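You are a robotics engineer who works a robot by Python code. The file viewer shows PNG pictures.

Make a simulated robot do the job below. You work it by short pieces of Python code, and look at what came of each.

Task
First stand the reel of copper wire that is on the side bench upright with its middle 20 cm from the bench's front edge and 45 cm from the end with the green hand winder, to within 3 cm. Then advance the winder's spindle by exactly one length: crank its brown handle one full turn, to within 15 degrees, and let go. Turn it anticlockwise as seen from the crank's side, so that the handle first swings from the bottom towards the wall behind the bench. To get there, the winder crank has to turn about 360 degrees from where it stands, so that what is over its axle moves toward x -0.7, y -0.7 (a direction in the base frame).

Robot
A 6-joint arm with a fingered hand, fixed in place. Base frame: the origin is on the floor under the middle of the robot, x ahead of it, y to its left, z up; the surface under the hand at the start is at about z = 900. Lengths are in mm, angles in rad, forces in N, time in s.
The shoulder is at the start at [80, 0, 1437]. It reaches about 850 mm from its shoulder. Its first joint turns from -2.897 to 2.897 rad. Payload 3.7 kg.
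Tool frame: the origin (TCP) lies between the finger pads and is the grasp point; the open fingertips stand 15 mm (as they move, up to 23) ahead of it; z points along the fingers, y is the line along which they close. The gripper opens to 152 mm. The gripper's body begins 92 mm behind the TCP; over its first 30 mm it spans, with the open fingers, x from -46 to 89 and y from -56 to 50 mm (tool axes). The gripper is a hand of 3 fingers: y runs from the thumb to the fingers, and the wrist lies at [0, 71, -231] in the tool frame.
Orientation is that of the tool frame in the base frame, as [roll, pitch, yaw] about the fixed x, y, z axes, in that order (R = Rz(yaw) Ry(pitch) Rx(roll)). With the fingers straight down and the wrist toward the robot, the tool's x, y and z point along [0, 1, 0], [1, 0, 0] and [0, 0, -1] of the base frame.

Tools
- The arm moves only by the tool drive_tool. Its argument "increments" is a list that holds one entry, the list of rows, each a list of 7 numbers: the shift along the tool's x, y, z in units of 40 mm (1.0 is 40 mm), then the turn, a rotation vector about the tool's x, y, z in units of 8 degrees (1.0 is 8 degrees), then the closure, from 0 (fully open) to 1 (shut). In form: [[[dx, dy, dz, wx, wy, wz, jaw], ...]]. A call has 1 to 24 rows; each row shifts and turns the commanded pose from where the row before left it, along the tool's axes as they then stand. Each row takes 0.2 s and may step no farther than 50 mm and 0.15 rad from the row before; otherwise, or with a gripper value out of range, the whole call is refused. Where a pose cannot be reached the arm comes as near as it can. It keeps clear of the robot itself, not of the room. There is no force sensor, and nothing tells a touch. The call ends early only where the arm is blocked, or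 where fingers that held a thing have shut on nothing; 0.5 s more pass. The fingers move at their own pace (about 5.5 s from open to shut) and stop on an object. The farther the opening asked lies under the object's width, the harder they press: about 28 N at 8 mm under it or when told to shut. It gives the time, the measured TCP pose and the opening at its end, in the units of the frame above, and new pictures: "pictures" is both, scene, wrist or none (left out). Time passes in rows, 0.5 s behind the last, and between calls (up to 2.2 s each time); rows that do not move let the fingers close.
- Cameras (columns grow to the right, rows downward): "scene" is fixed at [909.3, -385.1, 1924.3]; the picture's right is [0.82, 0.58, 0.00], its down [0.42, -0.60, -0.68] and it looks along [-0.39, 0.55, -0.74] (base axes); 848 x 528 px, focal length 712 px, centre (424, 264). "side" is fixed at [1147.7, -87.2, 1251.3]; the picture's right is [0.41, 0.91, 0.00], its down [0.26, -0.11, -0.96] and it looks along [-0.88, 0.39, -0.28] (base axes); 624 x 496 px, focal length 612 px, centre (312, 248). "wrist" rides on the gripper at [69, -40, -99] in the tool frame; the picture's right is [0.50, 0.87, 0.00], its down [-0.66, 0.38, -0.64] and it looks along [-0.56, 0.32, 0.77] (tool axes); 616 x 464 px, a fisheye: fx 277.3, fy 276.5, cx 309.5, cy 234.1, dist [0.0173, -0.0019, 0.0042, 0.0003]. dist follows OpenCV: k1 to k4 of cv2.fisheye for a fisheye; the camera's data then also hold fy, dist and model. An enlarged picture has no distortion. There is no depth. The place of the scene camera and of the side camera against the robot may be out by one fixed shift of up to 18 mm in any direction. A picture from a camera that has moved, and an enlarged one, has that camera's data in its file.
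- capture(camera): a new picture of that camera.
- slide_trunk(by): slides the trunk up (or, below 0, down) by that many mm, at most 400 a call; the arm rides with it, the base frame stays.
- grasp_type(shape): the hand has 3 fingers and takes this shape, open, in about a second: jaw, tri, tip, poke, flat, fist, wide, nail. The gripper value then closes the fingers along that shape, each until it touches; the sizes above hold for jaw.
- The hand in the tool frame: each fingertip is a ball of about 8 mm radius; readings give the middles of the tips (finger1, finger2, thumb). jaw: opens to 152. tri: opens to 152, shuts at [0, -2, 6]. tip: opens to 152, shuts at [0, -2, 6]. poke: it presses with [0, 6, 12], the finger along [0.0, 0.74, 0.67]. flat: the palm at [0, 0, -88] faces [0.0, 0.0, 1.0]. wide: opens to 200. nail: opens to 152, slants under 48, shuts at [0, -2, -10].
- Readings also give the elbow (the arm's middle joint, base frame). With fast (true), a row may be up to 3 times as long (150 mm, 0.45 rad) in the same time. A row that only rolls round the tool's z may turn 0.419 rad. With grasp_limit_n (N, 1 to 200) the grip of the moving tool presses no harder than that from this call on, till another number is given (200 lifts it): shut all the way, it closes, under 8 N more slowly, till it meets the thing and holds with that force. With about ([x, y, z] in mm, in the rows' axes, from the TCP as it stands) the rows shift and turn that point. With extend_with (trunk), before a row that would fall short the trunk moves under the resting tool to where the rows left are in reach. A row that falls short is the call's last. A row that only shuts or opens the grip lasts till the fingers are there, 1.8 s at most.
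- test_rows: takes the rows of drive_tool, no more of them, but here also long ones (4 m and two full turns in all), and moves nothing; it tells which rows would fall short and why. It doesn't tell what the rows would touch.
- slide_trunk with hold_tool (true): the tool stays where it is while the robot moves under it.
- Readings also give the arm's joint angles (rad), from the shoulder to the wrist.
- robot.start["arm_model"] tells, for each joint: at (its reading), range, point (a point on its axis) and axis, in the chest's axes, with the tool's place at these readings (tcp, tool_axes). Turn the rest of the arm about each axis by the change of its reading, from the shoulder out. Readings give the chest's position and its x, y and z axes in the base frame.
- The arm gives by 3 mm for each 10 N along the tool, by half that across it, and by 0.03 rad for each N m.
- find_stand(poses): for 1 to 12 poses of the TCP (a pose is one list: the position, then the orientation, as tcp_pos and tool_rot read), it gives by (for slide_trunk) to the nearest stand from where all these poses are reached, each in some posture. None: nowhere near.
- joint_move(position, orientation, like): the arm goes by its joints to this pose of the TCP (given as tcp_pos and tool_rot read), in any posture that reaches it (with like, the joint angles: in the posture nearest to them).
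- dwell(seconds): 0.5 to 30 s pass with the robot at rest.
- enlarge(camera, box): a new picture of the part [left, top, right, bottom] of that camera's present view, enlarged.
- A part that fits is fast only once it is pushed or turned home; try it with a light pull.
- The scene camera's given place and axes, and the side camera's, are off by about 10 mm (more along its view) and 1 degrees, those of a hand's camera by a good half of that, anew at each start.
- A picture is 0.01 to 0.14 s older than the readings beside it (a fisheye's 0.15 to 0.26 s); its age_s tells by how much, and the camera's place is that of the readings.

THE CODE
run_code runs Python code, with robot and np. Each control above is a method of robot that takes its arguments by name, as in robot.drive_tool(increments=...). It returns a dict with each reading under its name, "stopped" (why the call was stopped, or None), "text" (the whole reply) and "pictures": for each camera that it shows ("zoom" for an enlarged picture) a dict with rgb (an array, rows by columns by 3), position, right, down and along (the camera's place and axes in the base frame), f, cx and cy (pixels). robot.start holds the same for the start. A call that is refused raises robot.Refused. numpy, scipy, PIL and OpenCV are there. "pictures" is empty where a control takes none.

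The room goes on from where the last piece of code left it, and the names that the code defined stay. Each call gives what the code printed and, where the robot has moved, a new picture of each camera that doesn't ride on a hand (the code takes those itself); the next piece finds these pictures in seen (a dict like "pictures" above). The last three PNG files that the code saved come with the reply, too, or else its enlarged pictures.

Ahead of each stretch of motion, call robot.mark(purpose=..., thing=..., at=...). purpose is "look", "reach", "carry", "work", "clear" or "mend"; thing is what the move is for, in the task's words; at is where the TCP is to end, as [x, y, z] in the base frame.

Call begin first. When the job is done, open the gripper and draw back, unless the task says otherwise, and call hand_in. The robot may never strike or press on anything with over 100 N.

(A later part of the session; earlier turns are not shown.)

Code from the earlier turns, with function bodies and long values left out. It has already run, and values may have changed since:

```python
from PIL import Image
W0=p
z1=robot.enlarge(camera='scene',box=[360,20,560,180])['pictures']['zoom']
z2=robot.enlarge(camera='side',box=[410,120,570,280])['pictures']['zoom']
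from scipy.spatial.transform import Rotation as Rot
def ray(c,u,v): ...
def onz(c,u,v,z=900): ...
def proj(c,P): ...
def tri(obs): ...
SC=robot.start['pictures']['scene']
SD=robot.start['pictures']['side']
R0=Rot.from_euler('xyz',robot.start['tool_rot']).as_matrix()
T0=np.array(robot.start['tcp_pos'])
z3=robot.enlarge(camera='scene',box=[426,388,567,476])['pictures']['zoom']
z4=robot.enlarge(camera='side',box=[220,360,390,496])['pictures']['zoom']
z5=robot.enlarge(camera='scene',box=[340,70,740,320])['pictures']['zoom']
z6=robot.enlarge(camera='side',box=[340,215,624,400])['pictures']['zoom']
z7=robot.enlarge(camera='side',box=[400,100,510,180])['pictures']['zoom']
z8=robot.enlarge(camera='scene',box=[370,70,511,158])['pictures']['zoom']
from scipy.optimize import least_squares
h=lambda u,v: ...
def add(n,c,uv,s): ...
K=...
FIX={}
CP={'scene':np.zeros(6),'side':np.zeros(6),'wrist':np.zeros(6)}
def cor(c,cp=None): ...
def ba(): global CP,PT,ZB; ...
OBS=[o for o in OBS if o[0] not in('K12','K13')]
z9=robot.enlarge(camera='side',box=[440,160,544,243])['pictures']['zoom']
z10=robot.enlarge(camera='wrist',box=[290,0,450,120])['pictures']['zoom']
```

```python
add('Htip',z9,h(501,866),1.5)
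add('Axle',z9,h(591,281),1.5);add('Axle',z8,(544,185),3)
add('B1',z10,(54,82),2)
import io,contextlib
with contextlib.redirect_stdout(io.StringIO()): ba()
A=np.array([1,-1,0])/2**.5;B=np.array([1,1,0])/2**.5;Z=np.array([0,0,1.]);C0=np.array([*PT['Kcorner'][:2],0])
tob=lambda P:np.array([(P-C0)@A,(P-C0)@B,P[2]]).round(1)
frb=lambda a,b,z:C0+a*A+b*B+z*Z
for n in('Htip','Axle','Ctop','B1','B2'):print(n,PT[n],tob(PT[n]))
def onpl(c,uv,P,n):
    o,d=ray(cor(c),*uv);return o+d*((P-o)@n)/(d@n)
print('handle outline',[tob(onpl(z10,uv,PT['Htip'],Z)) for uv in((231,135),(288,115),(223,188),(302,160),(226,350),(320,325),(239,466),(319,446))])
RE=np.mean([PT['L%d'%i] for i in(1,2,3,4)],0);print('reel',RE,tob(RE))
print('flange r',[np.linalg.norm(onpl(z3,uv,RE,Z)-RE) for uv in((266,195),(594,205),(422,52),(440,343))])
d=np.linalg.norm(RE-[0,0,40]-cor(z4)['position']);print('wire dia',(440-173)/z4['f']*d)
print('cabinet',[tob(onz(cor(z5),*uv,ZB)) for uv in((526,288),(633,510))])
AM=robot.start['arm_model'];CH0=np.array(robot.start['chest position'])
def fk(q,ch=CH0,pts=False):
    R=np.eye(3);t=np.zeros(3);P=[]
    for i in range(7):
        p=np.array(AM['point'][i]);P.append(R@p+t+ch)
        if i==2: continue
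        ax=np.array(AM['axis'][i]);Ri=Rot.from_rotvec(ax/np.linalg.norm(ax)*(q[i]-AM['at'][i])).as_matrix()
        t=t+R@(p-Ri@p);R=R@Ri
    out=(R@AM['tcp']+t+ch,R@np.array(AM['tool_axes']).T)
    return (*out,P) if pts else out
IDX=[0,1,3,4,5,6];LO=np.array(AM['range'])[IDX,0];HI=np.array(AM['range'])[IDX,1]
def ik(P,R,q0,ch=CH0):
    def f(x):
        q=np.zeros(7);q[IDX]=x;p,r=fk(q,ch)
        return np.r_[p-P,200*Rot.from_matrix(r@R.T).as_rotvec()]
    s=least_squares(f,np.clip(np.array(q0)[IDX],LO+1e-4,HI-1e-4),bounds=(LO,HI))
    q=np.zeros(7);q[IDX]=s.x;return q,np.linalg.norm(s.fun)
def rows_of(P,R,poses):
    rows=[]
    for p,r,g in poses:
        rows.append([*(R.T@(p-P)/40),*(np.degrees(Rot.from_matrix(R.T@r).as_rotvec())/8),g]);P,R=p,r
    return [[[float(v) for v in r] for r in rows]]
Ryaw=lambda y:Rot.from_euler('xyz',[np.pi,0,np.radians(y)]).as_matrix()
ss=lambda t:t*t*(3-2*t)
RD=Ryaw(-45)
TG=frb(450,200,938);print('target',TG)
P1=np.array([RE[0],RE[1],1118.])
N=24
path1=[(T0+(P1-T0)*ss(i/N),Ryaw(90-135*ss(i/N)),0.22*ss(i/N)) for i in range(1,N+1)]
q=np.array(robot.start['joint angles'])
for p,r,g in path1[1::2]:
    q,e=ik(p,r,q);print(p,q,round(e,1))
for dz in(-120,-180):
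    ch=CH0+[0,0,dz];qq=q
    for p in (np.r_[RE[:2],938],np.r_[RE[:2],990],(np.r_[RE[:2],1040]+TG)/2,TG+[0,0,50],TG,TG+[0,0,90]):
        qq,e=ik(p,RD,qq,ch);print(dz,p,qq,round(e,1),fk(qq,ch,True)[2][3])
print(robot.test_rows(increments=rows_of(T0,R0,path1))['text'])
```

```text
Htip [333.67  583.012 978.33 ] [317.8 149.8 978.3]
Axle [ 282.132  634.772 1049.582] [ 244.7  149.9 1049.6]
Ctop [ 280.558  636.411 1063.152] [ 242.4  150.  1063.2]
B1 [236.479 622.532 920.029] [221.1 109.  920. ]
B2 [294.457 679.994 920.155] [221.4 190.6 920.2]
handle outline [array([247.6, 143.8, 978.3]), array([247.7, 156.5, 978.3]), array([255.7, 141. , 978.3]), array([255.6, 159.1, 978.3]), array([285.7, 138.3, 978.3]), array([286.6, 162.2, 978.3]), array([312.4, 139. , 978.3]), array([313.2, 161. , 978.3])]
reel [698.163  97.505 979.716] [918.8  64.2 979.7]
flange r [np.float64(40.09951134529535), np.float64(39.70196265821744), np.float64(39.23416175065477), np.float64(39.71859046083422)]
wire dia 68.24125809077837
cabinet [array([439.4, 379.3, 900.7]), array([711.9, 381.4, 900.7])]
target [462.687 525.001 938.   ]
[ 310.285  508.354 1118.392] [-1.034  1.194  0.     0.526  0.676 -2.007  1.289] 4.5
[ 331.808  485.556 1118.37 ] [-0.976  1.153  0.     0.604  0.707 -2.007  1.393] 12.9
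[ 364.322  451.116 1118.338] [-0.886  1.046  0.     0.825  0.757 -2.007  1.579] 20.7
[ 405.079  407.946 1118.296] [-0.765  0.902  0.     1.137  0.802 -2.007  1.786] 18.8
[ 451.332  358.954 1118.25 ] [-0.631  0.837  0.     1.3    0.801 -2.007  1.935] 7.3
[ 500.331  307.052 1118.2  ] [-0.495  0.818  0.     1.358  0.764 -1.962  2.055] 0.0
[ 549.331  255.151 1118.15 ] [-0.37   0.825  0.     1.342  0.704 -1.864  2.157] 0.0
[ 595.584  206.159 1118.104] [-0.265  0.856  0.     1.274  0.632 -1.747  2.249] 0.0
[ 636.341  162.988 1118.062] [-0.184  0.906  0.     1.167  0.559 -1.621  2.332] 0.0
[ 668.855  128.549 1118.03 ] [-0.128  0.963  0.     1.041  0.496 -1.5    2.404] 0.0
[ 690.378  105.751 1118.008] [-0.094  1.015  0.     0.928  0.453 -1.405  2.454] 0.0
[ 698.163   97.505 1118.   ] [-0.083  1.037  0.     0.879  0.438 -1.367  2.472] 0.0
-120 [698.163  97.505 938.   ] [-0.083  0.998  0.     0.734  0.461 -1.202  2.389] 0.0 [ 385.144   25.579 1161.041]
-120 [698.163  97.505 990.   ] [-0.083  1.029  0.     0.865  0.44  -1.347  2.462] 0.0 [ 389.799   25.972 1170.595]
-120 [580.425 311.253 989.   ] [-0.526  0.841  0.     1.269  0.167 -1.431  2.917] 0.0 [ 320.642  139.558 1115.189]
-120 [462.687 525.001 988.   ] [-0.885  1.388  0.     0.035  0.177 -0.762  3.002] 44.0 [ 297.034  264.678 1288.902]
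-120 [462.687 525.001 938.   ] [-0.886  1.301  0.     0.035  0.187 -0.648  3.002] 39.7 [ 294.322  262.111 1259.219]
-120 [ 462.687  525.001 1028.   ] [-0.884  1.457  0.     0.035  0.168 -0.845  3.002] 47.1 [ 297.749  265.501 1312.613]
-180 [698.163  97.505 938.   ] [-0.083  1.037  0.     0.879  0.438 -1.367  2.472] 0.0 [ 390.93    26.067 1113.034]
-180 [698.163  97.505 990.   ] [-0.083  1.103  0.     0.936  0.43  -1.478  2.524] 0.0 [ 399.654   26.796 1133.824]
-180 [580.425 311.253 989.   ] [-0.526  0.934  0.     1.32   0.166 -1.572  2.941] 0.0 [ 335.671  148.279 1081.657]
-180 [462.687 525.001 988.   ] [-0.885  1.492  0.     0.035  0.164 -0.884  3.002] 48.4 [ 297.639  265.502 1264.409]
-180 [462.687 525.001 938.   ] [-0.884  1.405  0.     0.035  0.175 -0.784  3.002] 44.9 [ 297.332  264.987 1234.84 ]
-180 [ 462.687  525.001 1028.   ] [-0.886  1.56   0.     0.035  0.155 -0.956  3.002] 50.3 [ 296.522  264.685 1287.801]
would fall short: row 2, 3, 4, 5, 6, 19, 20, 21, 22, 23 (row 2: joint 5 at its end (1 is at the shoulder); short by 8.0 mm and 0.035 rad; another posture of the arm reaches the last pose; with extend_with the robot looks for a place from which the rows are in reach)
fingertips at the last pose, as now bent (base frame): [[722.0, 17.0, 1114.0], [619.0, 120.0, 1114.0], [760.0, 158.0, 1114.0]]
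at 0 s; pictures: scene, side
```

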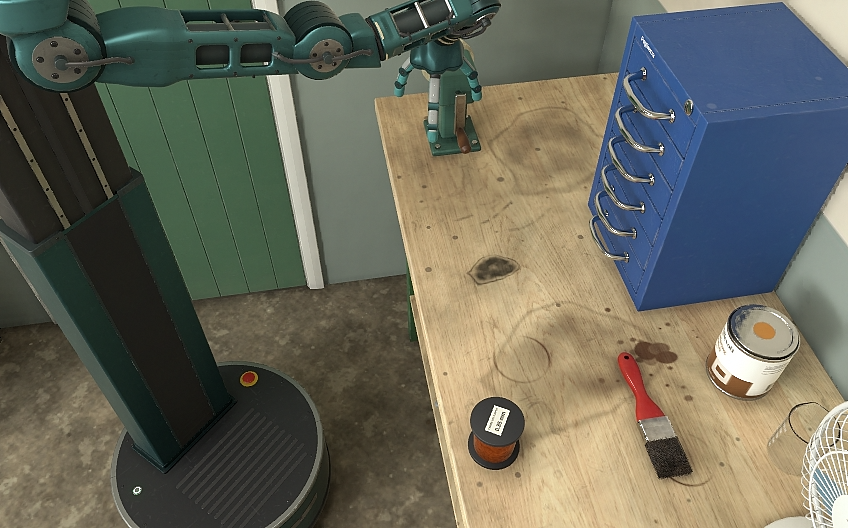

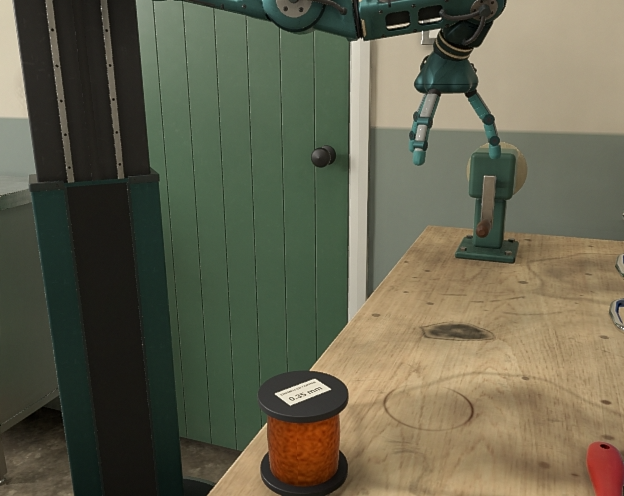

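```python
def chk(path,q,ch,step=1,show=True):
    out=[]
    for p,r,g in path[step-1::step]:
        q,e=ik(p,r,q,ch);out.append((q,e))
        if show: print(tob(p),q[IDX].round(2),round(e,1),'wrist',tob(fk(q,ch,True)[2][5]),'elbow',tob(fk(q,ch,True)[2][3]))
    return out
YG=-40
N=22
path1=[(T0+(P1-T0)*ss(t)+B*50*np.sin(np.pi*ss(t)),Ryaw(90+(YG-90)*(0.45*ss(t)+0.55*np.sin(t*np.pi/2))),0.2*ss(t)) for t in np.arange(1,N+1)/N]
o=chk(path1,robot.start['joint angles'],CH0)
rw=rows_of(T0,R0,path1);print(np.abs(np.array(rw[0])).max(0))
print(robot.test_rows(increments=rw)['text'])
ch=CH0+[0,0,-180]
PG=np.r_[RE[:2],938]
path2=[(PG+(TG-PG)*ss(t)+Z*50*np.sin(np.pi*t),Ryaw(YG+(-16-YG)*ss(t)),1) for t in np.arange(0,9)/8]
o=chk(path2,o[-1][0],ch)
chk([(TG+Z*90,Ryaw(-16),0)],o[-1][0],ch)
QP=o[-1][0]
def RC(yaw,tb,ta): # tb: wrist leans to the robot; ta: wrist leans away from the winder
    return Rot.from_rotvec(A*np.radians(tb)).as_matrix()@Rot.from_rotvec(B*np.radians(ta)).as_matrix()@Ryaw(yaw)
for yaw in(-15,15):
  for tb in(10,20,30):
    for ta in(0,20,35):
        R=RC(yaw,tb,ta)
        o=chk([(frb(295,150+71*np.sin(t),1050-71*np.cos(t)),R,1) for t in np.radians(np.arange(0,360,30))],QP,ch,show=False)
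        Q=np.array([x[0][IDX] for x in o]);print(yaw,tb,ta,'err',round(max(x[1] for x in o),1),Q.min(0).round(2),Q.max(0).round(2))
```

```text
[ 346.1   81.6 1118.4] [-1.04  1.15  0.63  0.7  -2.01  1.37] 1.1 wrist [ 400.2  128.1 1348.6] elbow [ 467.5 -126.5 1329. ]
[ 356.1   84.1 1118.4] [-1.02  1.09  0.75  0.73 -2.    1.49] 0.0 wrist [ 415.1  123.1 1349. ] elbow [ 476.1 -131.  1311. ]
[ 371.9   87.9 1118.4] [-0.99  1.05  0.84  0.75 -1.99  1.59] 0.0 wrist [ 435.   119.8 1349. ] elbow [ 487.3 -134.  1298.3]
[ 392.9   92.9 1118.4] [-0.95  1.02  0.92  0.75 -1.97  1.68] 0.0 wrist [ 459.4  116.8 1349. ] elbow [ 500.9 -136.6 1287.3]
[ 418.4   98.7 1118.3] [-0.9   0.99  0.99  0.76 -1.94  1.77] 0.0 wrist [ 487.5  113.8 1348.9] elbow [ 516.3 -139.  1278.3]
[ 447.9  104.9 1118.3] [-0.84  0.97  1.04  0.75 -1.91  1.84] 0.0 wrist [ 518.3  110.6 1348.9] elbow [ 533.1 -141.3 1271.3]
[ 480.5  111.  1118.3] [-0.78  0.95  1.07  0.74 -1.88  1.91] 0.0 wrist [ 551.1  107.  1348.9] elbow [ 550.9 -143.8 1266. ]
[ 515.8  116.3 1118.3] [-0.72  0.94  1.1   0.72 -1.84  1.98] 0.0 wrist [ 585.2  102.6 1348.9] elbow [ 569.4 -146.5 1262.4]
[ 553.   120.3 1118.3] [-0.66  0.93  1.12  0.7  -1.81  2.03] 0.0 wrist [ 619.8   97.1 1348.9] elbow [ 588.2 -149.6 1260.1]
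[ 591.6  122.5 1118.2] [-0.59  0.92  1.13  0.68 -1.77  2.09] 0.0 wrist [ 654.5   90.3 1348.8] elbow [ 607.  -153.4 1258.9]
[ 630.7  122.5 1118.2] [-0.53  0.92  1.13  0.66 -1.73  2.14] 0.0 wrist [ 688.8   82.2 1348.8] elbow [ 625.5 -157.8 1258.6]
[ 669.9  120.2 1118.2] [-0.46  0.93  1.13  0.63 -1.69  2.18] 0.0 wrist [ 722.3   72.7 1348.8] elbow [ 643.6 -162.9 1259.1]
[ 708.4  115.9 1118.1] [-0.4   0.93  1.12  0.61 -1.66  2.23] 0.0 wrist [ 754.5   62.2 1348.8] elbow [ 661.2 -168.5 1260.4]
[ 745.7  109.7 1118.1] [-0.34  0.94  1.1   0.59 -1.62  2.26] 0.0 wrist [ 785.2   51.1 1348.7] elbow [ 677.8 -174.4 1262.7]
[ 780.9  102.3 1118.1] [-0.29  0.95  1.07  0.56 -1.59  2.29] 0.0 wrist [ 813.9   39.8 1348.7] elbow [ 693.6 -180.3 1266. ]
[ 813.6   94.4 1118.1] [-0.23  0.96  1.04  0.54 -1.55  2.32] 0.0 wrist [ 840.3   28.9 1348.7] elbow [ 708.1 -185.8 1270.3]
[ 843.    86.5 1118.1] [-0.19  0.98  1.    0.53 -1.51  2.34] 0.0 wrist [ 864.    19.  1348.7] elbow [ 721.2 -190.9 1275.7]
[ 868.6   79.2 1118. ] [-0.15  1.    0.96  0.51 -1.47  2.36] 0.0 wrist [ 884.5   10.3 1348.6] elbow [ 732.7 -195.2 1281.8]
[ 889.6   73.  1118. ] [-0.12  1.02  0.91  0.5  -1.44  2.37] 0.0 wrist [ 901.4    3.3 1348.6] elbow [ 742.3 -198.5 1288.1]
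[ 905.4   68.3 1118. ] [-0.09  1.04  0.87  0.49 -1.41  2.37] 0.0 wrist [ 914.1   -1.9 1348.6] elbow [ 749.5 -201.  1293.8]
[ 915.3   65.3 1118. ] [-0.08  1.05  0.84  0.49 -1.39  2.38] 0.0 wrist [ 922.2   -5.1 1348.6] elbow [ 754.2 -202.4 1297.9]
[ 918.8   64.2 1118. ] [-0.08  1.06  0.83  0.49 -1.38  2.38] 0.0 wrist [ 925.    -6.2 1348.6] elbow [ 755.8 -202.9 1299.5]
[0.63  0.893 0.001 0.005 0.007 0.997 0.2  ]
every row is in reach
fingertips at the last pose, as now bent (base frame): [[729.0, 19.0, 1114.0], [617.0, 113.0, 1114.0], [754.0, 162.0, 1114.0]]
[918.8  64.2 938. ] [-0.08  1.06  0.83  0.49 -1.38  2.38] 0.0 wrist [ 925.    -6.2 1168.6] elbow [ 755.8 -202.9 1119.5]
[898.6  70.1 957.1] [-0.11  1.04  0.94  0.47 -1.46  2.43] 0.0 wrist [ 906.1   -0.2 1187.7] elbow [ 746.8 -198.  1115.2]
[845.5  85.4 973.4] [-0.2   1.    1.1   0.45 -1.55  2.52] 0.0 wrist [ 856.3   15.6 1204. ] elbow [ 721.  -186.9 1101.8]
[770.5 107.2 984.2] [-0.33  0.97  1.22  0.41 -1.61  2.61] 0.0 wrist [ 785.9   38.2 1214.8] elbow [ 683.1 -171.4 1091.4]
[684.4 132.1 988. ] [-0.49  0.96  1.26  0.37 -1.61  2.68] 0.0 wrist [ 705.1   64.5 1218.6] elbow [ 638.  -155.3 1088.6]
[598.3 157.  984.2] [-0.65  0.98  1.2   0.32 -1.55  2.73] 0.0 wrist [ 624.2   91.2 1214.8] elbow [ 592.  -141.8 1094.7]
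[523.2 178.8 973.4] [-0.78  1.02  1.05  0.28 -1.43  2.75] 0.0 wrist [ 553.4  114.9 1204. ] elbow [ 552.2 -131.6 1109.2]
[470.1 194.2 957.1] [-0.87  1.08  0.85  0.27 -1.29  2.75] 0.0 wrist [ 503.3  131.8 1187.7] elbow [ 524.5 -124.6 1127.8]
[450. 200. 938.] [-0.9   1.11  0.71  0.27 -1.18  2.73] 0.0 wrist [ 484.3  138.2 1168.6] elbow [ 514.2 -122.2 1136.4]
[ 450.  200. 1028.] [-0.9   1.23  0.8   0.25 -1.37  2.78] 0.0 wrist [ 484.3  138.2 1258.6] elbow [ 512.8 -110.5 1174.6]
-15 10 0 err 10.5 [-1.27  0.86  0.44 -0.02 -1.7   2.95] [-1.16  1.39  1.6   0.06 -0.99  3.  ]
-15 10 20 err 35.5 [-1.09  0.76  0.78  0.4  -1.55  2.89] [-1.03  1.22  1.68  0.46 -1.03  3.  ]
-15 10 35 err 38.9 [-0.98  0.67  0.81  0.69 -1.35  2.77] [-0.95  1.14  1.66  0.81 -0.95  3.  ]
-15 20 0 err 2.8 [-1.31  0.75  0.94 -0.11 -1.61  2.95] [-1.18  1.18  1.76 -0.01 -1.05  3.  ]
-15 20 20 err 20.8 [-1.12  0.65  1.08  0.33 -1.46  2.85] [-1.05  1.07  1.85  0.44 -0.98  3.  ]
-15 20 35 err 21.0 [-1.01  0.58  1.04  0.64 -1.27  2.69] [-0.96  1.02  1.83  0.83 -0.89  3.  ]
-15 30 0 err 0.0 [-1.34  0.64  1.18 -0.19 -1.47  2.93] [-1.2   1.03  1.88 -0.07 -0.95  2.99]
-15 30 20 err 4.3 [-1.16  0.54  1.26  0.26 -1.34  2.77] [-1.06  0.95  1.97  0.44 -0.87  3.  ]
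-15 30 35 err 0.8 [-1.03  0.49  1.18  0.6  -1.19  2.53] [-0.96  0.91  1.94  0.9  -0.8   3.  ]
15 10 0 err 8.0 [-1.2   0.9   0.24  0.34 -1.77  2.24] [-1.11  1.55  1.53  0.47 -1.    2.65]
15 10 20 err 0.0 [-1.04  0.79  0.36  0.71 -1.6   2.11] [-0.98  1.38  1.63  0.89 -1.08  2.71]
15 10 35 err 0.9 [-0.94  0.71  0.24  0.99 -1.43  1.88] [-0.91  1.37  1.63  1.27 -1.08  2.68]
15 20 0 err 0.0 [-1.23  0.79  0.8   0.26 -1.71  2.33] [-1.13  1.25  1.71  0.37 -1.17  2.58]
15 20 20 err 0.0 [-1.06  0.69  0.88  0.68 -1.54  2.17] [-0.99  1.15  1.78  0.83 -1.13  2.62]
15 20 35 err 0.0 [-0.95  0.63  0.77  0.99 -1.37  1.95] [-0.91  1.11  1.74  1.21 -1.1   2.56]
15 30 0 err 0.0 [-1.26  0.68  1.1   0.19 -1.62  2.3 ] [-1.15  1.09  1.85  0.32 -1.11  2.51]
15 30 20 err 0.0 [-1.08  0.59  1.12  0.65 -1.45  2.09] [-1.01  1.02  1.9   0.83 -1.07  2.51]
15 30 35 err 0.0 [-0.96  0.55  0.97  0.99 -1.3   1.84] [-0.92  1.    1.82  1.24 -1.07  2.42]
at 0 s; pictures: scene, side
```

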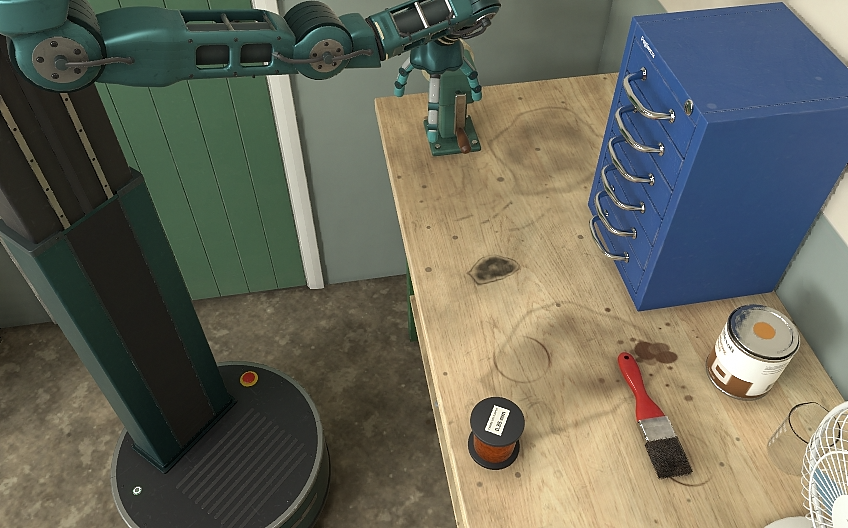

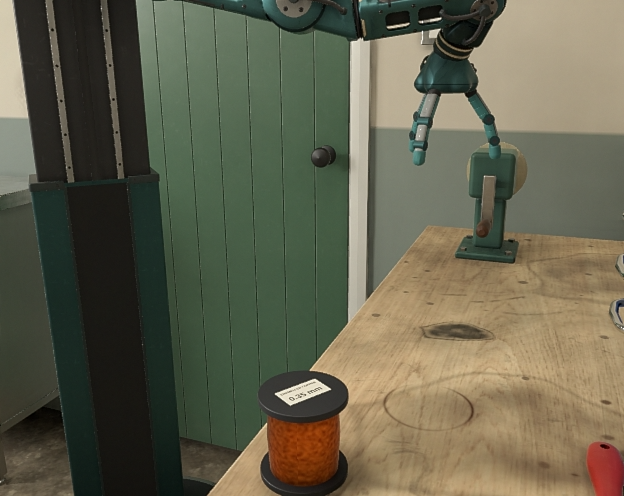

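```python
robot.mark(purpose='reach',thing='reel of copper wire',at=[float(v) for v in PG])
r=robot.drive_tool(increments=rw,pictures='wrist')
print(r['text'])
def pose(r): return np.array(r['tcp_pos']),Rot.from_euler('xyz',r['tool_rot']).as_matrix()
def wr(r,name,p=None):
    p=p or robot.capture(camera='wrist')['pictures']['wrist'];p['id']='wrist';p['R']=pose(r)[1]
    Image.fromarray(p['rgb']).resize((1232,928),Image.LANCZOS).save(name);return p
W1=wr(r,'w1.png')
print([ (2*proj(cor(W1),PT['L%d'%i])+.5) for i in(1,2,3,4)])
```

```text
time_s: 5.0
tcp_pos: [699.9, 96.6, 1118.8]
tool_rot: [3.14, -0.002, -0.699]
width: 121.9
shape: jaw
fingertips: [[59.6, 34.9, 5.9], [-60.5, 35.5, 5.9], [-0.2, -69.6, 7.0]]
joint angles: [-0.075, 1.07, 0.0, 0.815, 0.487, -1.377, 2.374]
elbow: [396.4, 22.7, 1303.6]
joints allow a turn about the tool's z of: [0.524, -0.349]
trunk travel left (down, up): [-797.0, 43.0]
chest position: [0.5, 0.3, 1436.4]
chest axes: [[1.0, 0.0, 0.0], [0.0, 1.0, -0.0001], [0.0, 0.0001, 1.0]]
[array([674.116, 263.29 ]), array([584.3, 297. ]), array([562.654, 252.258]), array([655.793, 215.983])]
at 5 s; pictures: scene, side, w1.png
```

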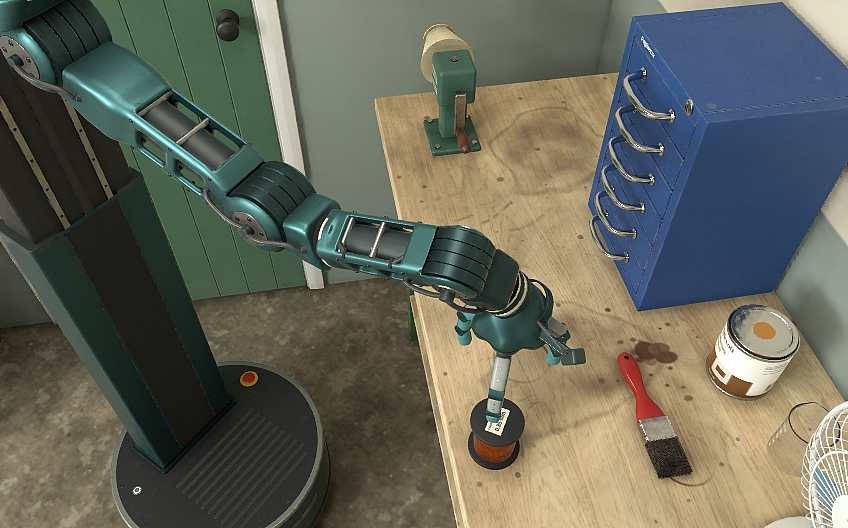

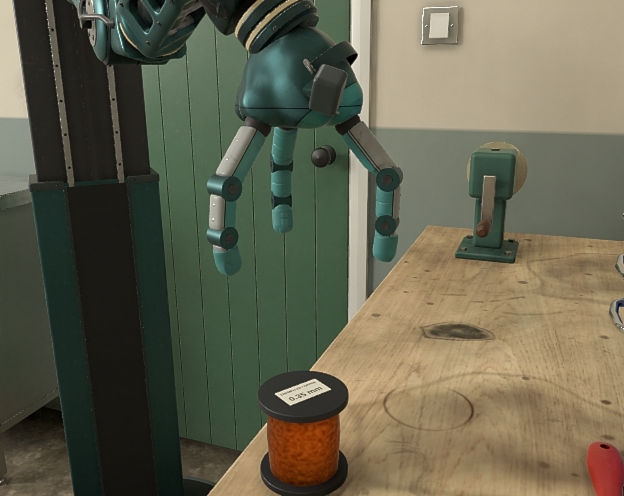

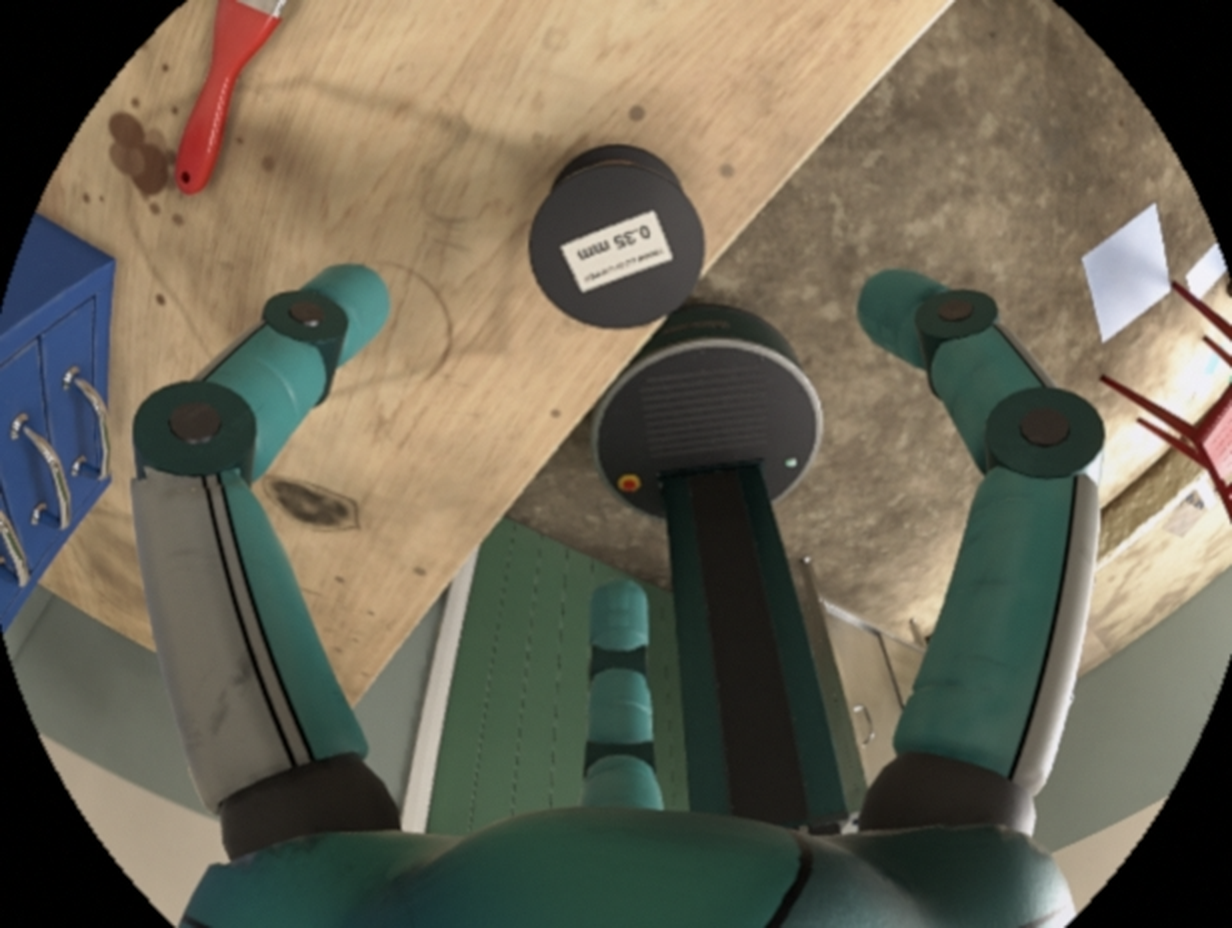

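```python
for n,uv in (('L1',(673,259)),('L2',(582,293)),('L3',(560,246)),('L4',(654,210)),('K6',(420,571)),('K5',(340,580)),('K11',(161,299)),('Kst',(358,528))): add(n,W1,h(*uv),.6)
T1,R1=pose(r)
for i,(a,b) in enumerate((((493,416),(229,264)),((464,338),(282,224)),((555,358),(384,251)))):
    n='G%d'%i;FIX[n]=T1+R1@r['fingertips'][i]
    print(proj(cor(SC),FIX[n]),a,proj(cor(SD),FIX[n]),b)
    add(n,SC,a,1.5);add(n,SD,b,1.5)
ba()
RE=np.mean([PT['L%d'%i] for i in(1,2,3,4)],0);print('reel',RE)
# thumb joints in tool frame (disc faces lie about 10 mm off the finger's plane)
for uv in((387,179),(390,226),(347,123)):
    print(R1.T@(onpl(SD,uv,T1+R1[:,0]*10,R1[:,0])-T1))
za=robot.enlarge(camera='side',box=[180,20,440,290])['pictures']['zoom'];za['id']='side'
zb=robot.enlarge(camera='scene',box=[380,15,530,165])['pictures']['zoom'];zb['id']='scene'
Image.fromarray(za['rgb']).resize((1248,992),Image.LANCZOS).save('za.png');Image.fromarray(zb['rgb']).save('zb.png')
```

```text
[495.63 416.79] (493, 416) [231.128 264.404] (229, 264)
[466.76 341.01] (464, 338) [283.091 225.209] (282, 224)
[555.185 360.529] (555, 358) [385.92  253.473] (384, 251)
cost 19.355839428300786 107 ZB 900.2621358183409 0.9135044459119673
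{'scene': (array([-0.494, -0.072, -9.632]), array([-1.071, -0.747, -0.066])), 'side': (array([-4.834,  2.752,  0.608]), array([-0.539,  0.062,  0.251])), 'wrist': (array([-2.875, -1.614, -1.201]), array([-0.346,  0.005, -0.96 ]))}
res Kst wrist [2.052 0.74 ]
Axle [ 281.9  634.8 1049.5] [1.8 1.7 1. ]
B1 [236.  622.3 919.7] [0.9 1.  1.3]
B2 [293.9 680.4 919.8] [1.7 2.  1.6]
Ctop [ 280.3  636.4 1063.1] [1.9 2.1 1.4]
Htip [333.7 583.2 978. ] [1.3 1.3 1. ]
K1 [214.3 510.4 900.3] [0.9 0.8 1. ]
K10 [652.3 399.6 900.1] [0.9 1.1 1. ]
K11 [730.3 440.5 900.3] [0.9 1.4 1. ]
K12 [284.2 899.5 900.3] [1.8 2.3 1. ]
K2 [274.6 516.7 900.3] [0.8 0.8 1. ]
K3 [295.8 476.8 900.2] [0.8 0.8 0.9]
K4 [350.2 425.  900.3] [0.7 0.7 0.9]
K5 [408.6 432.2 900.3] [0.7 0.7 0.9]
K6 [413.4 334.3 900.2] [0.7 0.6 0.9]
K7 [393.3 628.1 900.3] [0.8 1.1 0.9]
K8 [409.2 759.7 900.2] [1.  1.5 1. ]
K9 [608.2 574.4 900.3] [1.  1.6 1. ]
Kcorner [  1.9 701.3 900.3] [2.  1.9 1. ]
Kst [477.6 368.5 900.4] [0.8 0.8 0.9]
L1 [694.1  73.6 979.5] [0.8 0.6 1. ]
L2 [683.8 116.8 978.9] [0.8 0.5 1. ]
L3 [707.6 122.  979.3] [0.8 0.6 1. ]
L4 [717.4  78.8 979.2] [0.8 0.6 1. ]
reel [700.717  97.776 979.217]
[ 10.    -72.187 -52.952]
[ 10.    -75.466 -17.298]
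[ 10.    -41.451 -93.151]
at 5 s; pictures: za.png, zb.png
```

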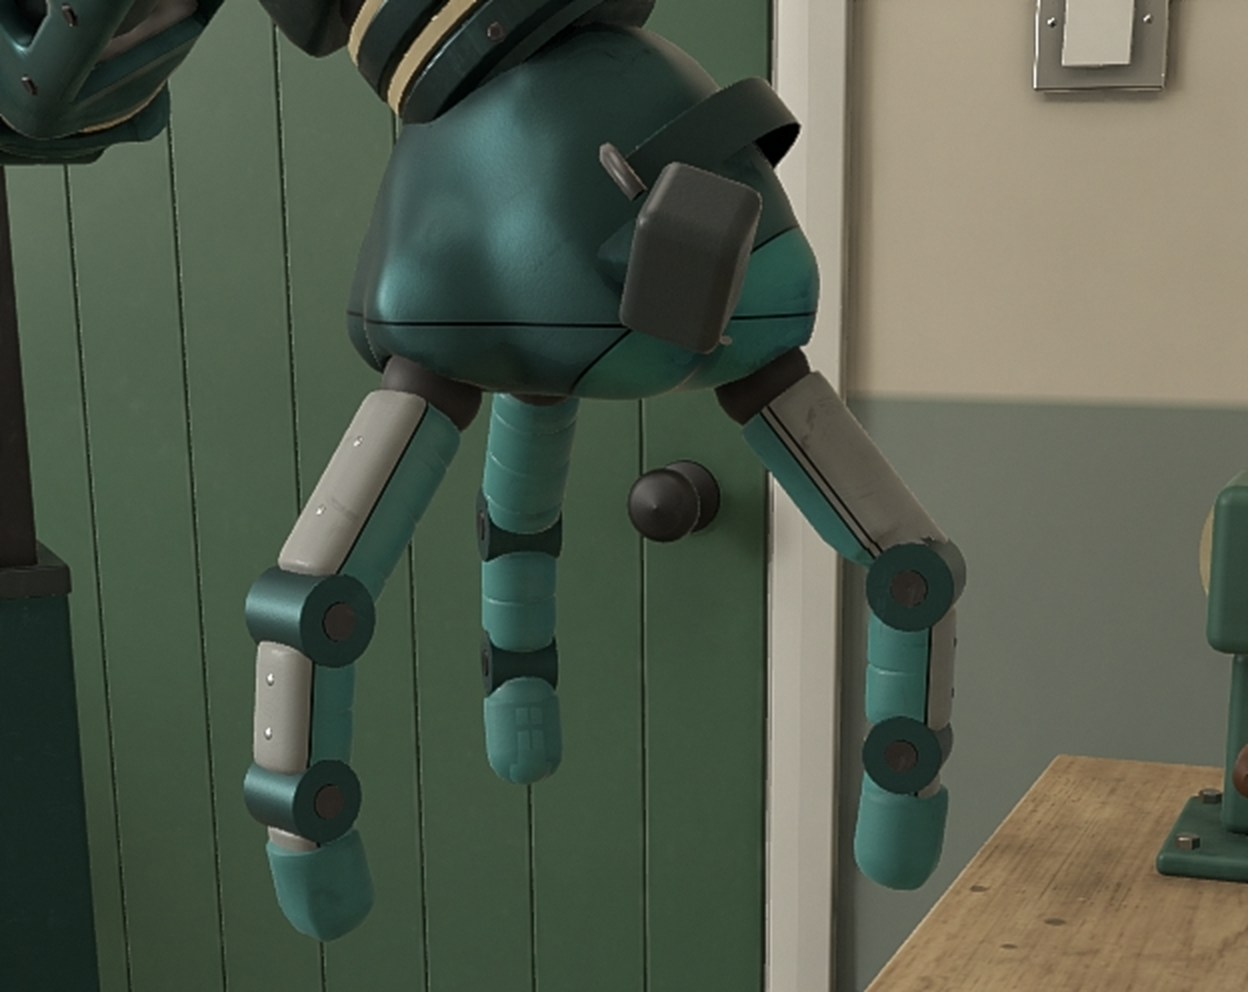

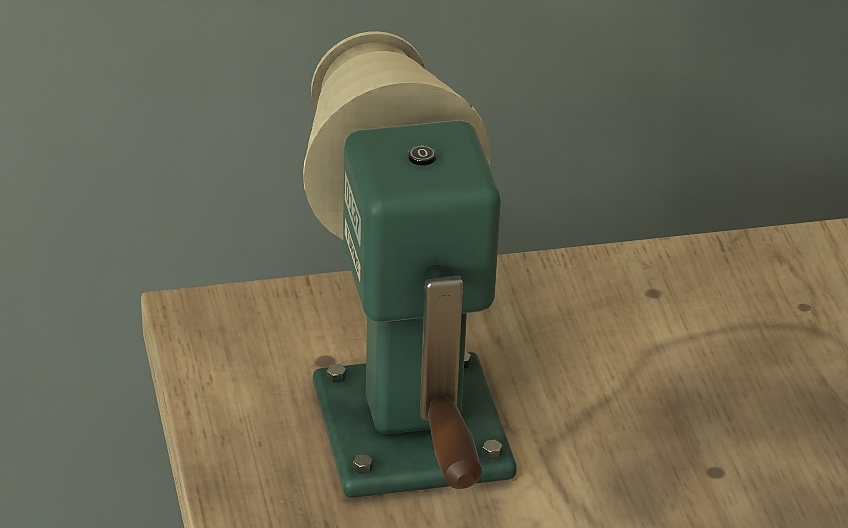

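```python
robot.mark(purpose='reach',thing='reel of copper wire',at=[700,97,939])
r=robot.slide_trunk(by=-180);print(r['text'])
if r['stopped'] is None and np.linalg.norm(np.array(r['tcp_pos'])-[*RE[:2],939])<5:
    r=robot.drive_tool(increments=[[[0,0,0,0,0,0,1]]+[[0,0,0,0,0,0,1]]*2]);print(r['text'])
W2=wr(r,'w2.png')
za=robot.enlarge(camera='side',box=[180,260,440,496])['pictures']['zoom'];za['id']='side'
Image.fromarray(za['rgb']).resize((1248,992),Image.LANCZOS).save('za.png')
```

```text
time_s: 7.8
tcp_pos: [702.2, 98.5, 940.2]
tool_rot: [-3.141, -0.002, -0.697]
width: 121.9
shape: jaw
fingertips: [[59.6, 34.9, 5.9], [-60.5, 35.5, 5.9], [-0.2, -69.6, 7.0]]
joint angles: [-0.073, 1.075, 0.0, 0.806, 0.489, -1.375, 2.372]
elbow: [397.9, 23.4, 1128.7]
trunk travel left (down, up): [-617.0, 223.0]
chest position: [1.0, 1.5, 1255.9]
chest axes: [[1.0, 0.0, 0.0002], [0.0, 1.0, 0.0], [-0.0002, 0.0, 1.0]]
time_s: 11.7
tcp_pos: [701.4, 97.9, 939.5]
tool_rot: [3.14, 0.0, -0.697]
width: 60.5
shape: jaw
fingertips: [[33.1, 19.1, 4.0], [-31.3, 17.8, 4.0], [0.5, -38.0, 4.7]]
joint angles: [-0.075, 1.073, 0.0, 0.805, 0.49, -1.375, 2.37]
elbow: [396.8, 24.2, 1123.8]
joints allow a turn about the tool's z of: [0.524, -0.349]
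trunk travel left (down, up): [-617.0, 223.0]
chest position: [0.1, 0.0, 1255.7]
chest axes: [[1.0, 0.0001, -0.0005], [-0.0001, 1.0, -0.0004], [0.0005, 0.0004, 1.0]]
at 12 s; pictures: scene, side, w2.png, za.png
```

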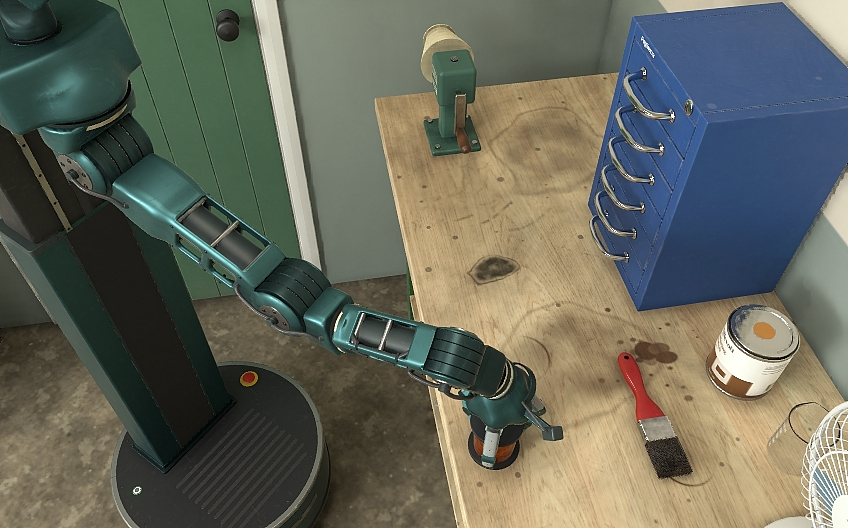

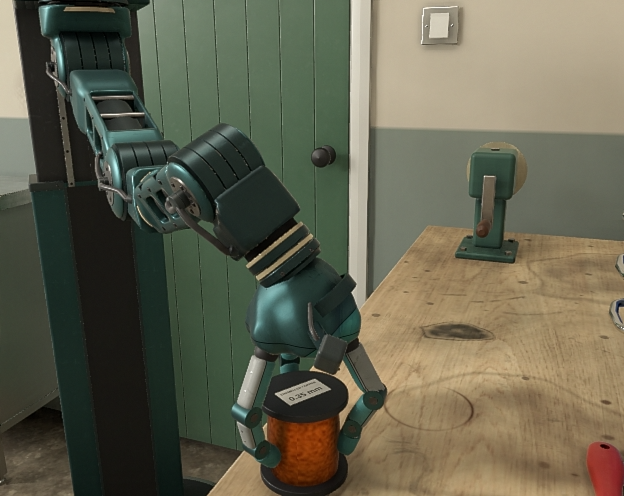

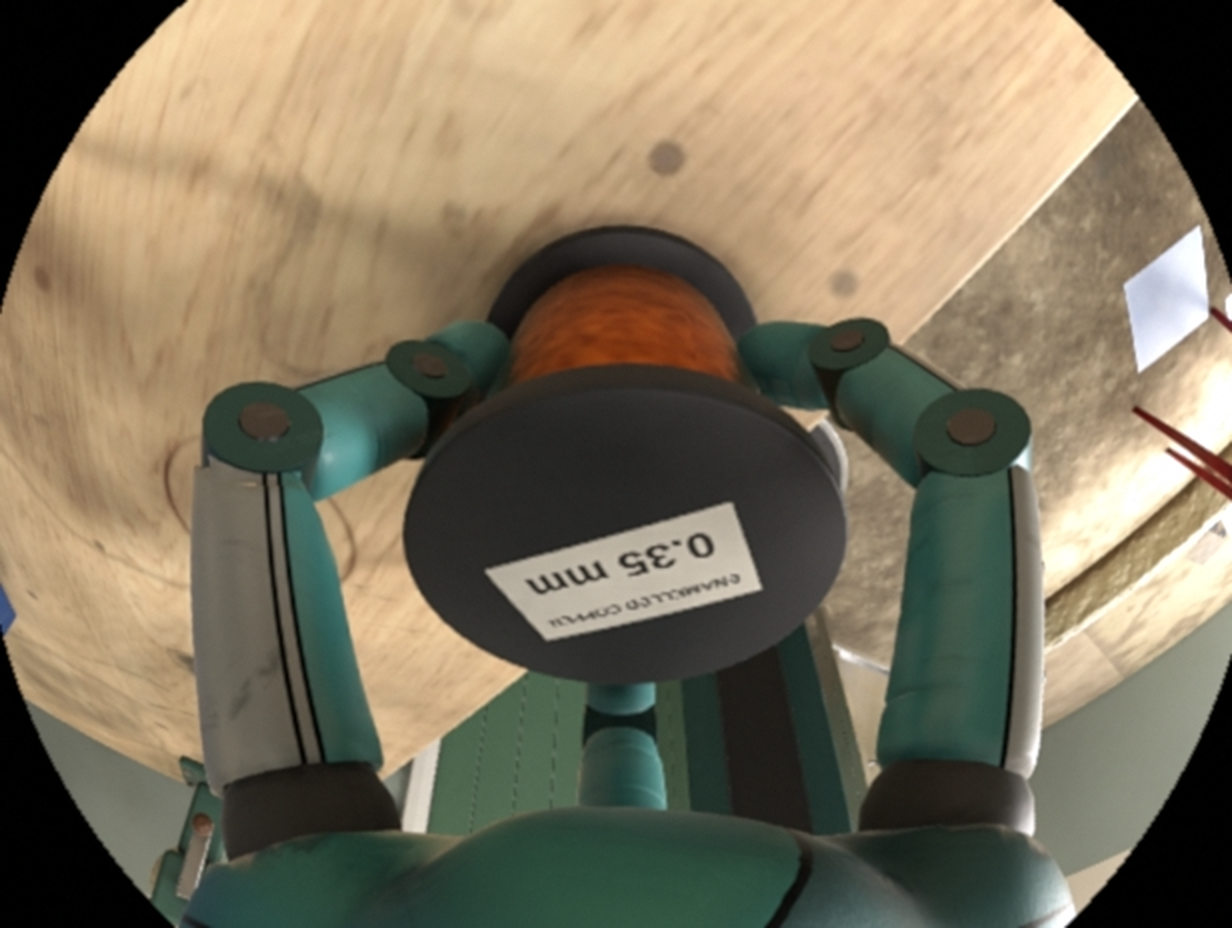

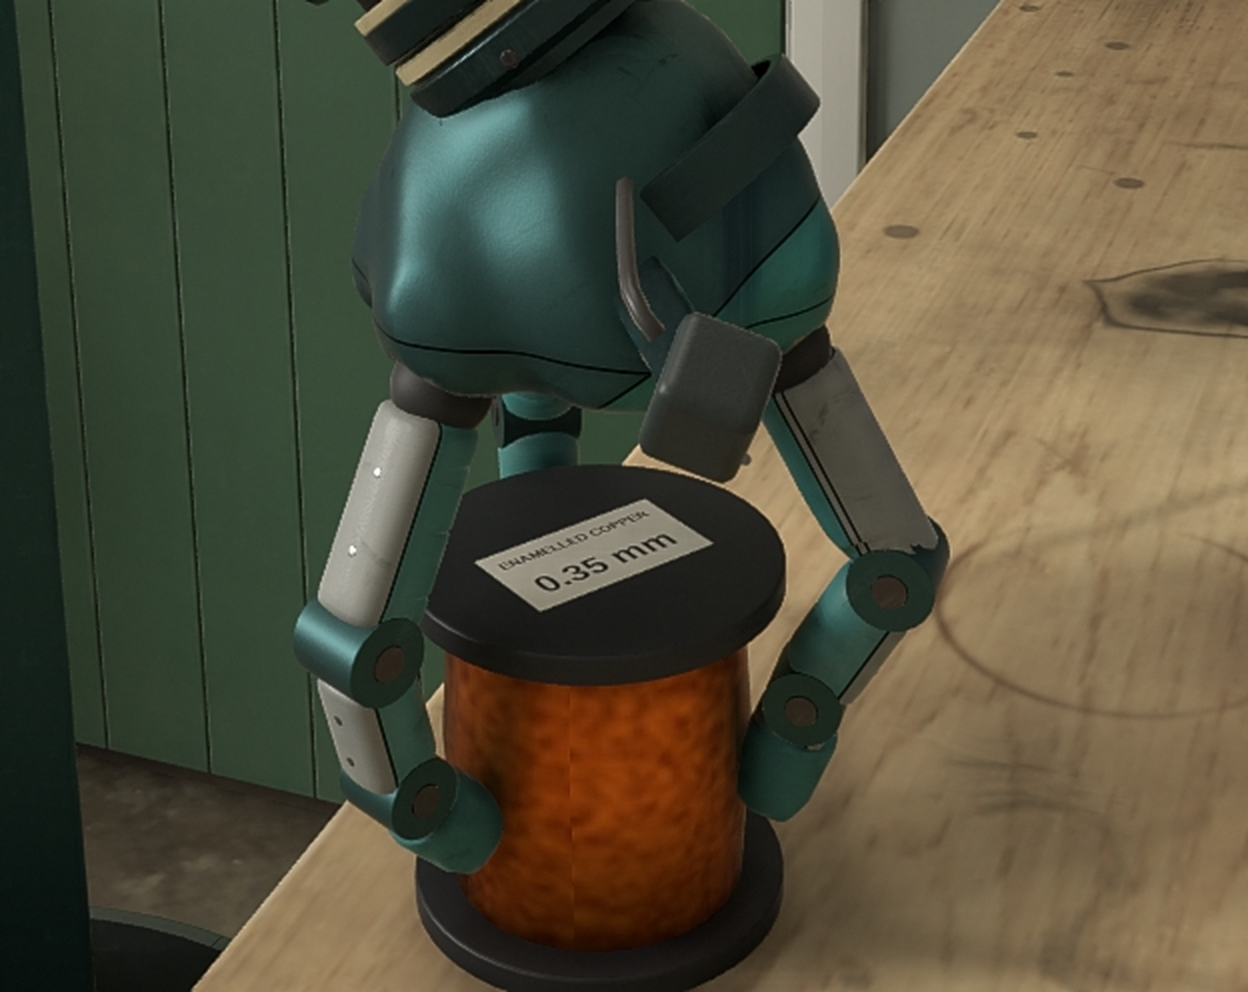

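```python
C0=np.array([*PT['Kcorner'][:2],0])+B*0.8
TG=frb(450,200,939.5);print(TG)
P,R=pose(r);N=24
path=[]
for t in np.arange(1,N+1)/N:
    s=ss(np.clip((t-0.08)/0.9,0,1))
    zz=45*ss(min(1,t/0.28))-31*ss(np.clip((t-0.7)/0.3,0,1))
    path.append((P+(TG-P)*s+Z*zz,Ryaw(YG+(-14-YG)*s),1))
rw=rows_of(P,R,path);print(np.abs(np.array(rw[0])).max(0))
t=robot.test_rows(increments=rw)['text'];print(t)
if t.startswith('every'):
    robot.mark(purpose='carry',thing='reel of copper wire',at=[float(v) for v in TG])
    r=robot.drive_tool(increments=rw);print(r['text'])
    W3=wr(r,'w3.png')
    za=robot.enlarge(camera='side',box=[430,200,600,335])['pictures']['zoom'];za['id']='side'
    Image.fromarray(za['rgb']).save('za.png')
```

```text
[462.04  525.077 939.5  ]
[0.721 0.486 0.249 0.011 0.    0.225 1.   ]
every row is in reach
fingertips at the last pose, as now bent (base frame): [[488.0, 497.0, 949.0], [427.0, 514.0, 949.0], [470.0, 561.0, 949.0]]
time_s: 17.7
tcp_pos: [459.9, 522.5, 953.9]
tool_rot: [3.139, -0.002, -0.242]
width: 60.4
shape: jaw
fingertips: [[33.3, 19.1, 6.3], [-31.3, 17.8, 4.0], [0.5, -38.0, 4.7]]
joint angles: [-0.897, 1.107, 0.0, 0.791, 0.284, -1.258, 2.71]
elbow: [281.9, 250.7, 1134.7]
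joints allow a turn about the tool's z of: [0.175, -0.524]
trunk travel left (down, up): [-617.0, 223.0]
chest position: [2.4, 1.6, 1256.1]
chest axes: [[1.0, 0.0, -0.0012], [0.0, 1.0, -0.0016], [0.0012, 0.0016, 1.0]]
at 18 s; pictures: scene, side, w3.png, za.png
```

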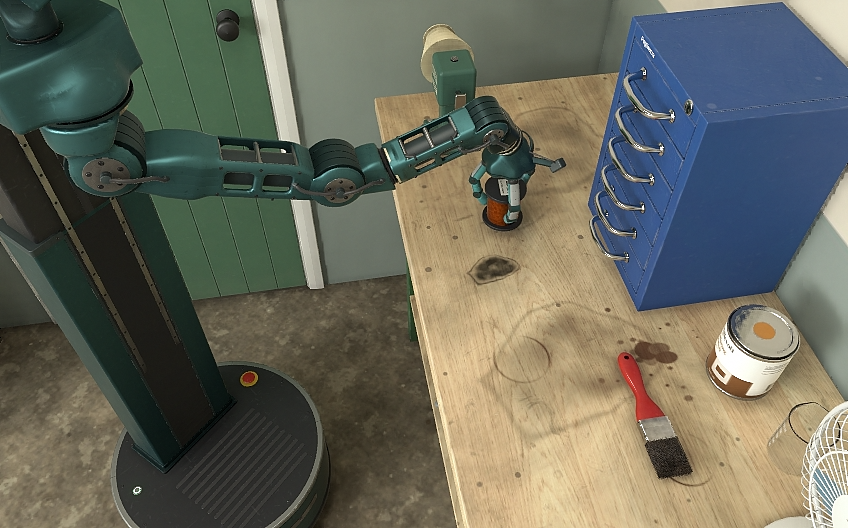

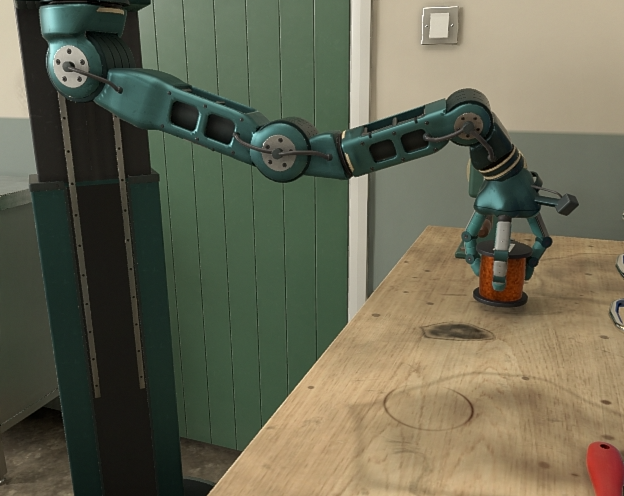

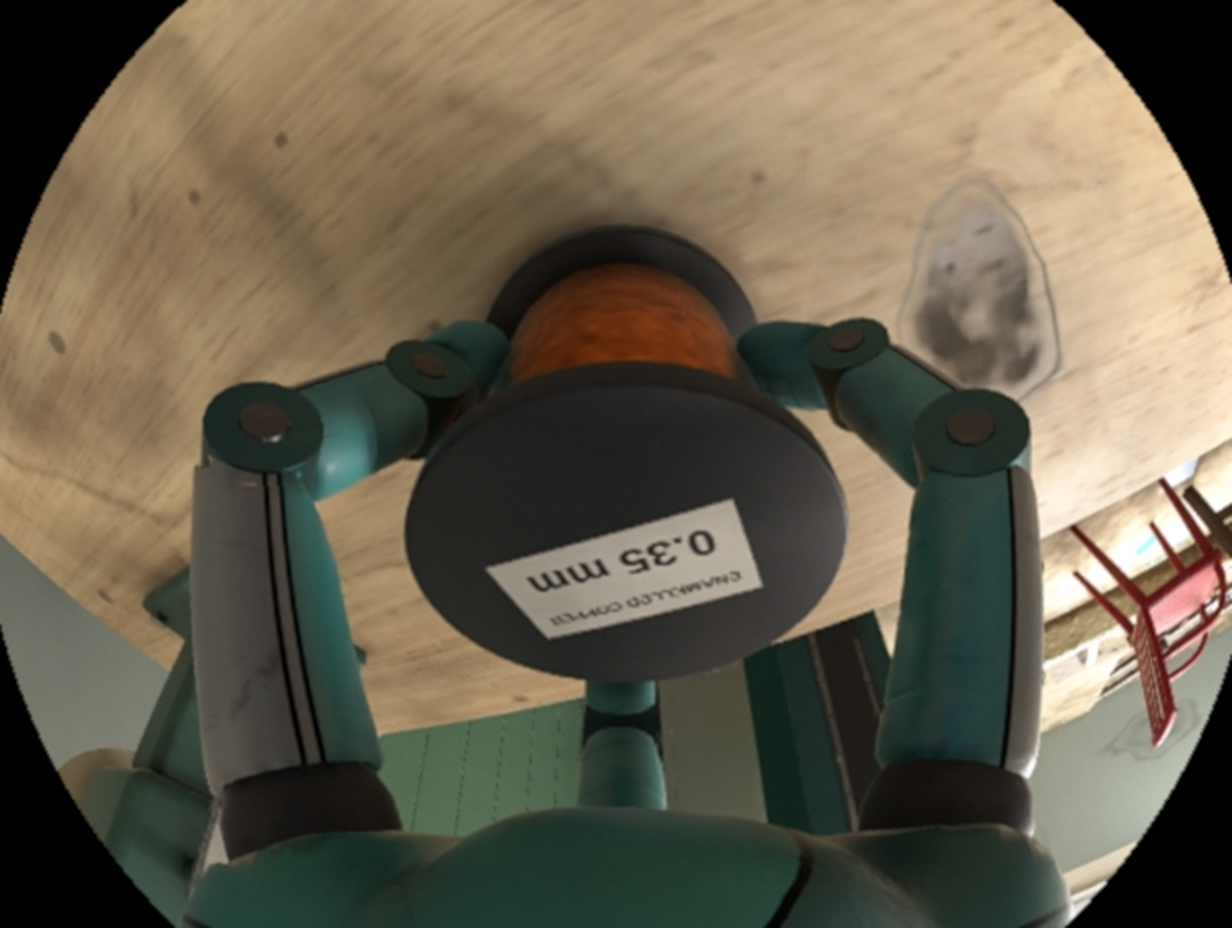

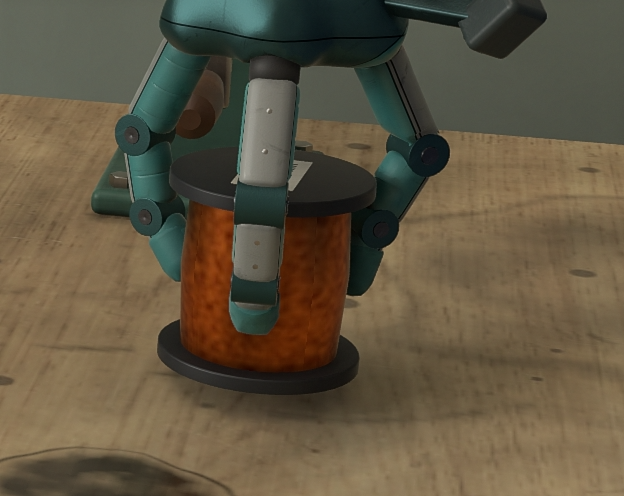

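```python
P,R=pose(r);E=TG-Z*0.7
path=[(P+(E-P)*s,Ryaw(-14),1) for s in(0.35,0.7,0.92,1)]
r=robot.drive_tool(increments=rows_of(P,R,path));print(r['tcp_pos'],r['tool_rot'],r['stopped'],r['chest position'])
if r['tcp_pos'][2]<941.5:
    robot.mark(purpose='clear',thing='reel of copper wire',at=[float(TG[0]),float(TG[1]),1010.])
    r=robot.drive_tool(increments=[[[0,0,0,0,0,0,0.3]]]);print(r['text'])
W4=wr(r,'w4.png')
# finger joints from the wrist pictures
for W,T,uvs in((W0,T0,((221,419),(262,292))),(W1,T1,((196,424),(306,313))),(W3,P,((265,423),(428,366)))):
    print([ (W['R'].T@(onpl(W,h(*uv),T+W['R'][:,0]*10,W['R'][:,0])-T)).round(1) for uv in uvs])
```

```text
[463.0, 524.7, 940.2] [-3.137, 0.0, -0.249] None [2.3, 1.5, 1256.1]
time_s: 21.2
tcp_pos: [464.3, 525.0, 938.7]
tool_rot: [-3.138, 0.0, -0.249]
width: 103.2
shape: jaw
fingertips: [[53.3, 29.2, 5.6], [-52.9, 30.7, 6.1], [-0.1, -62.6, 6.6]]
joint angles: [-0.895, 1.117, 0.0, 0.703, 0.293, -1.18, 2.693]
elbow: [282.2, 251.7, 1139.2]
joints allow a turn about the tool's z of: [0.175, -0.349]
trunk travel left (down, up): [-617.0, 223.0]
chest position: [-0.2, 0.6, 1255.7]
chest axes: [[1.0, 0.0, 0.0], [0.0, 1.0, -0.0002], [0.0, 0.0002, 1.0]]
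[array([ 10. , -68.6, -50.2]), array([ 10. , -79.9, -18.9])]
[array([ 10. , -70.7, -54.4]), array([ 10. , -70. , -21.2])]
[array([ 10. , -62.7, -46.5]), array([ 10. , -46. , -18.4])]
at 21 s; pictures: scene, side, w4.png
```

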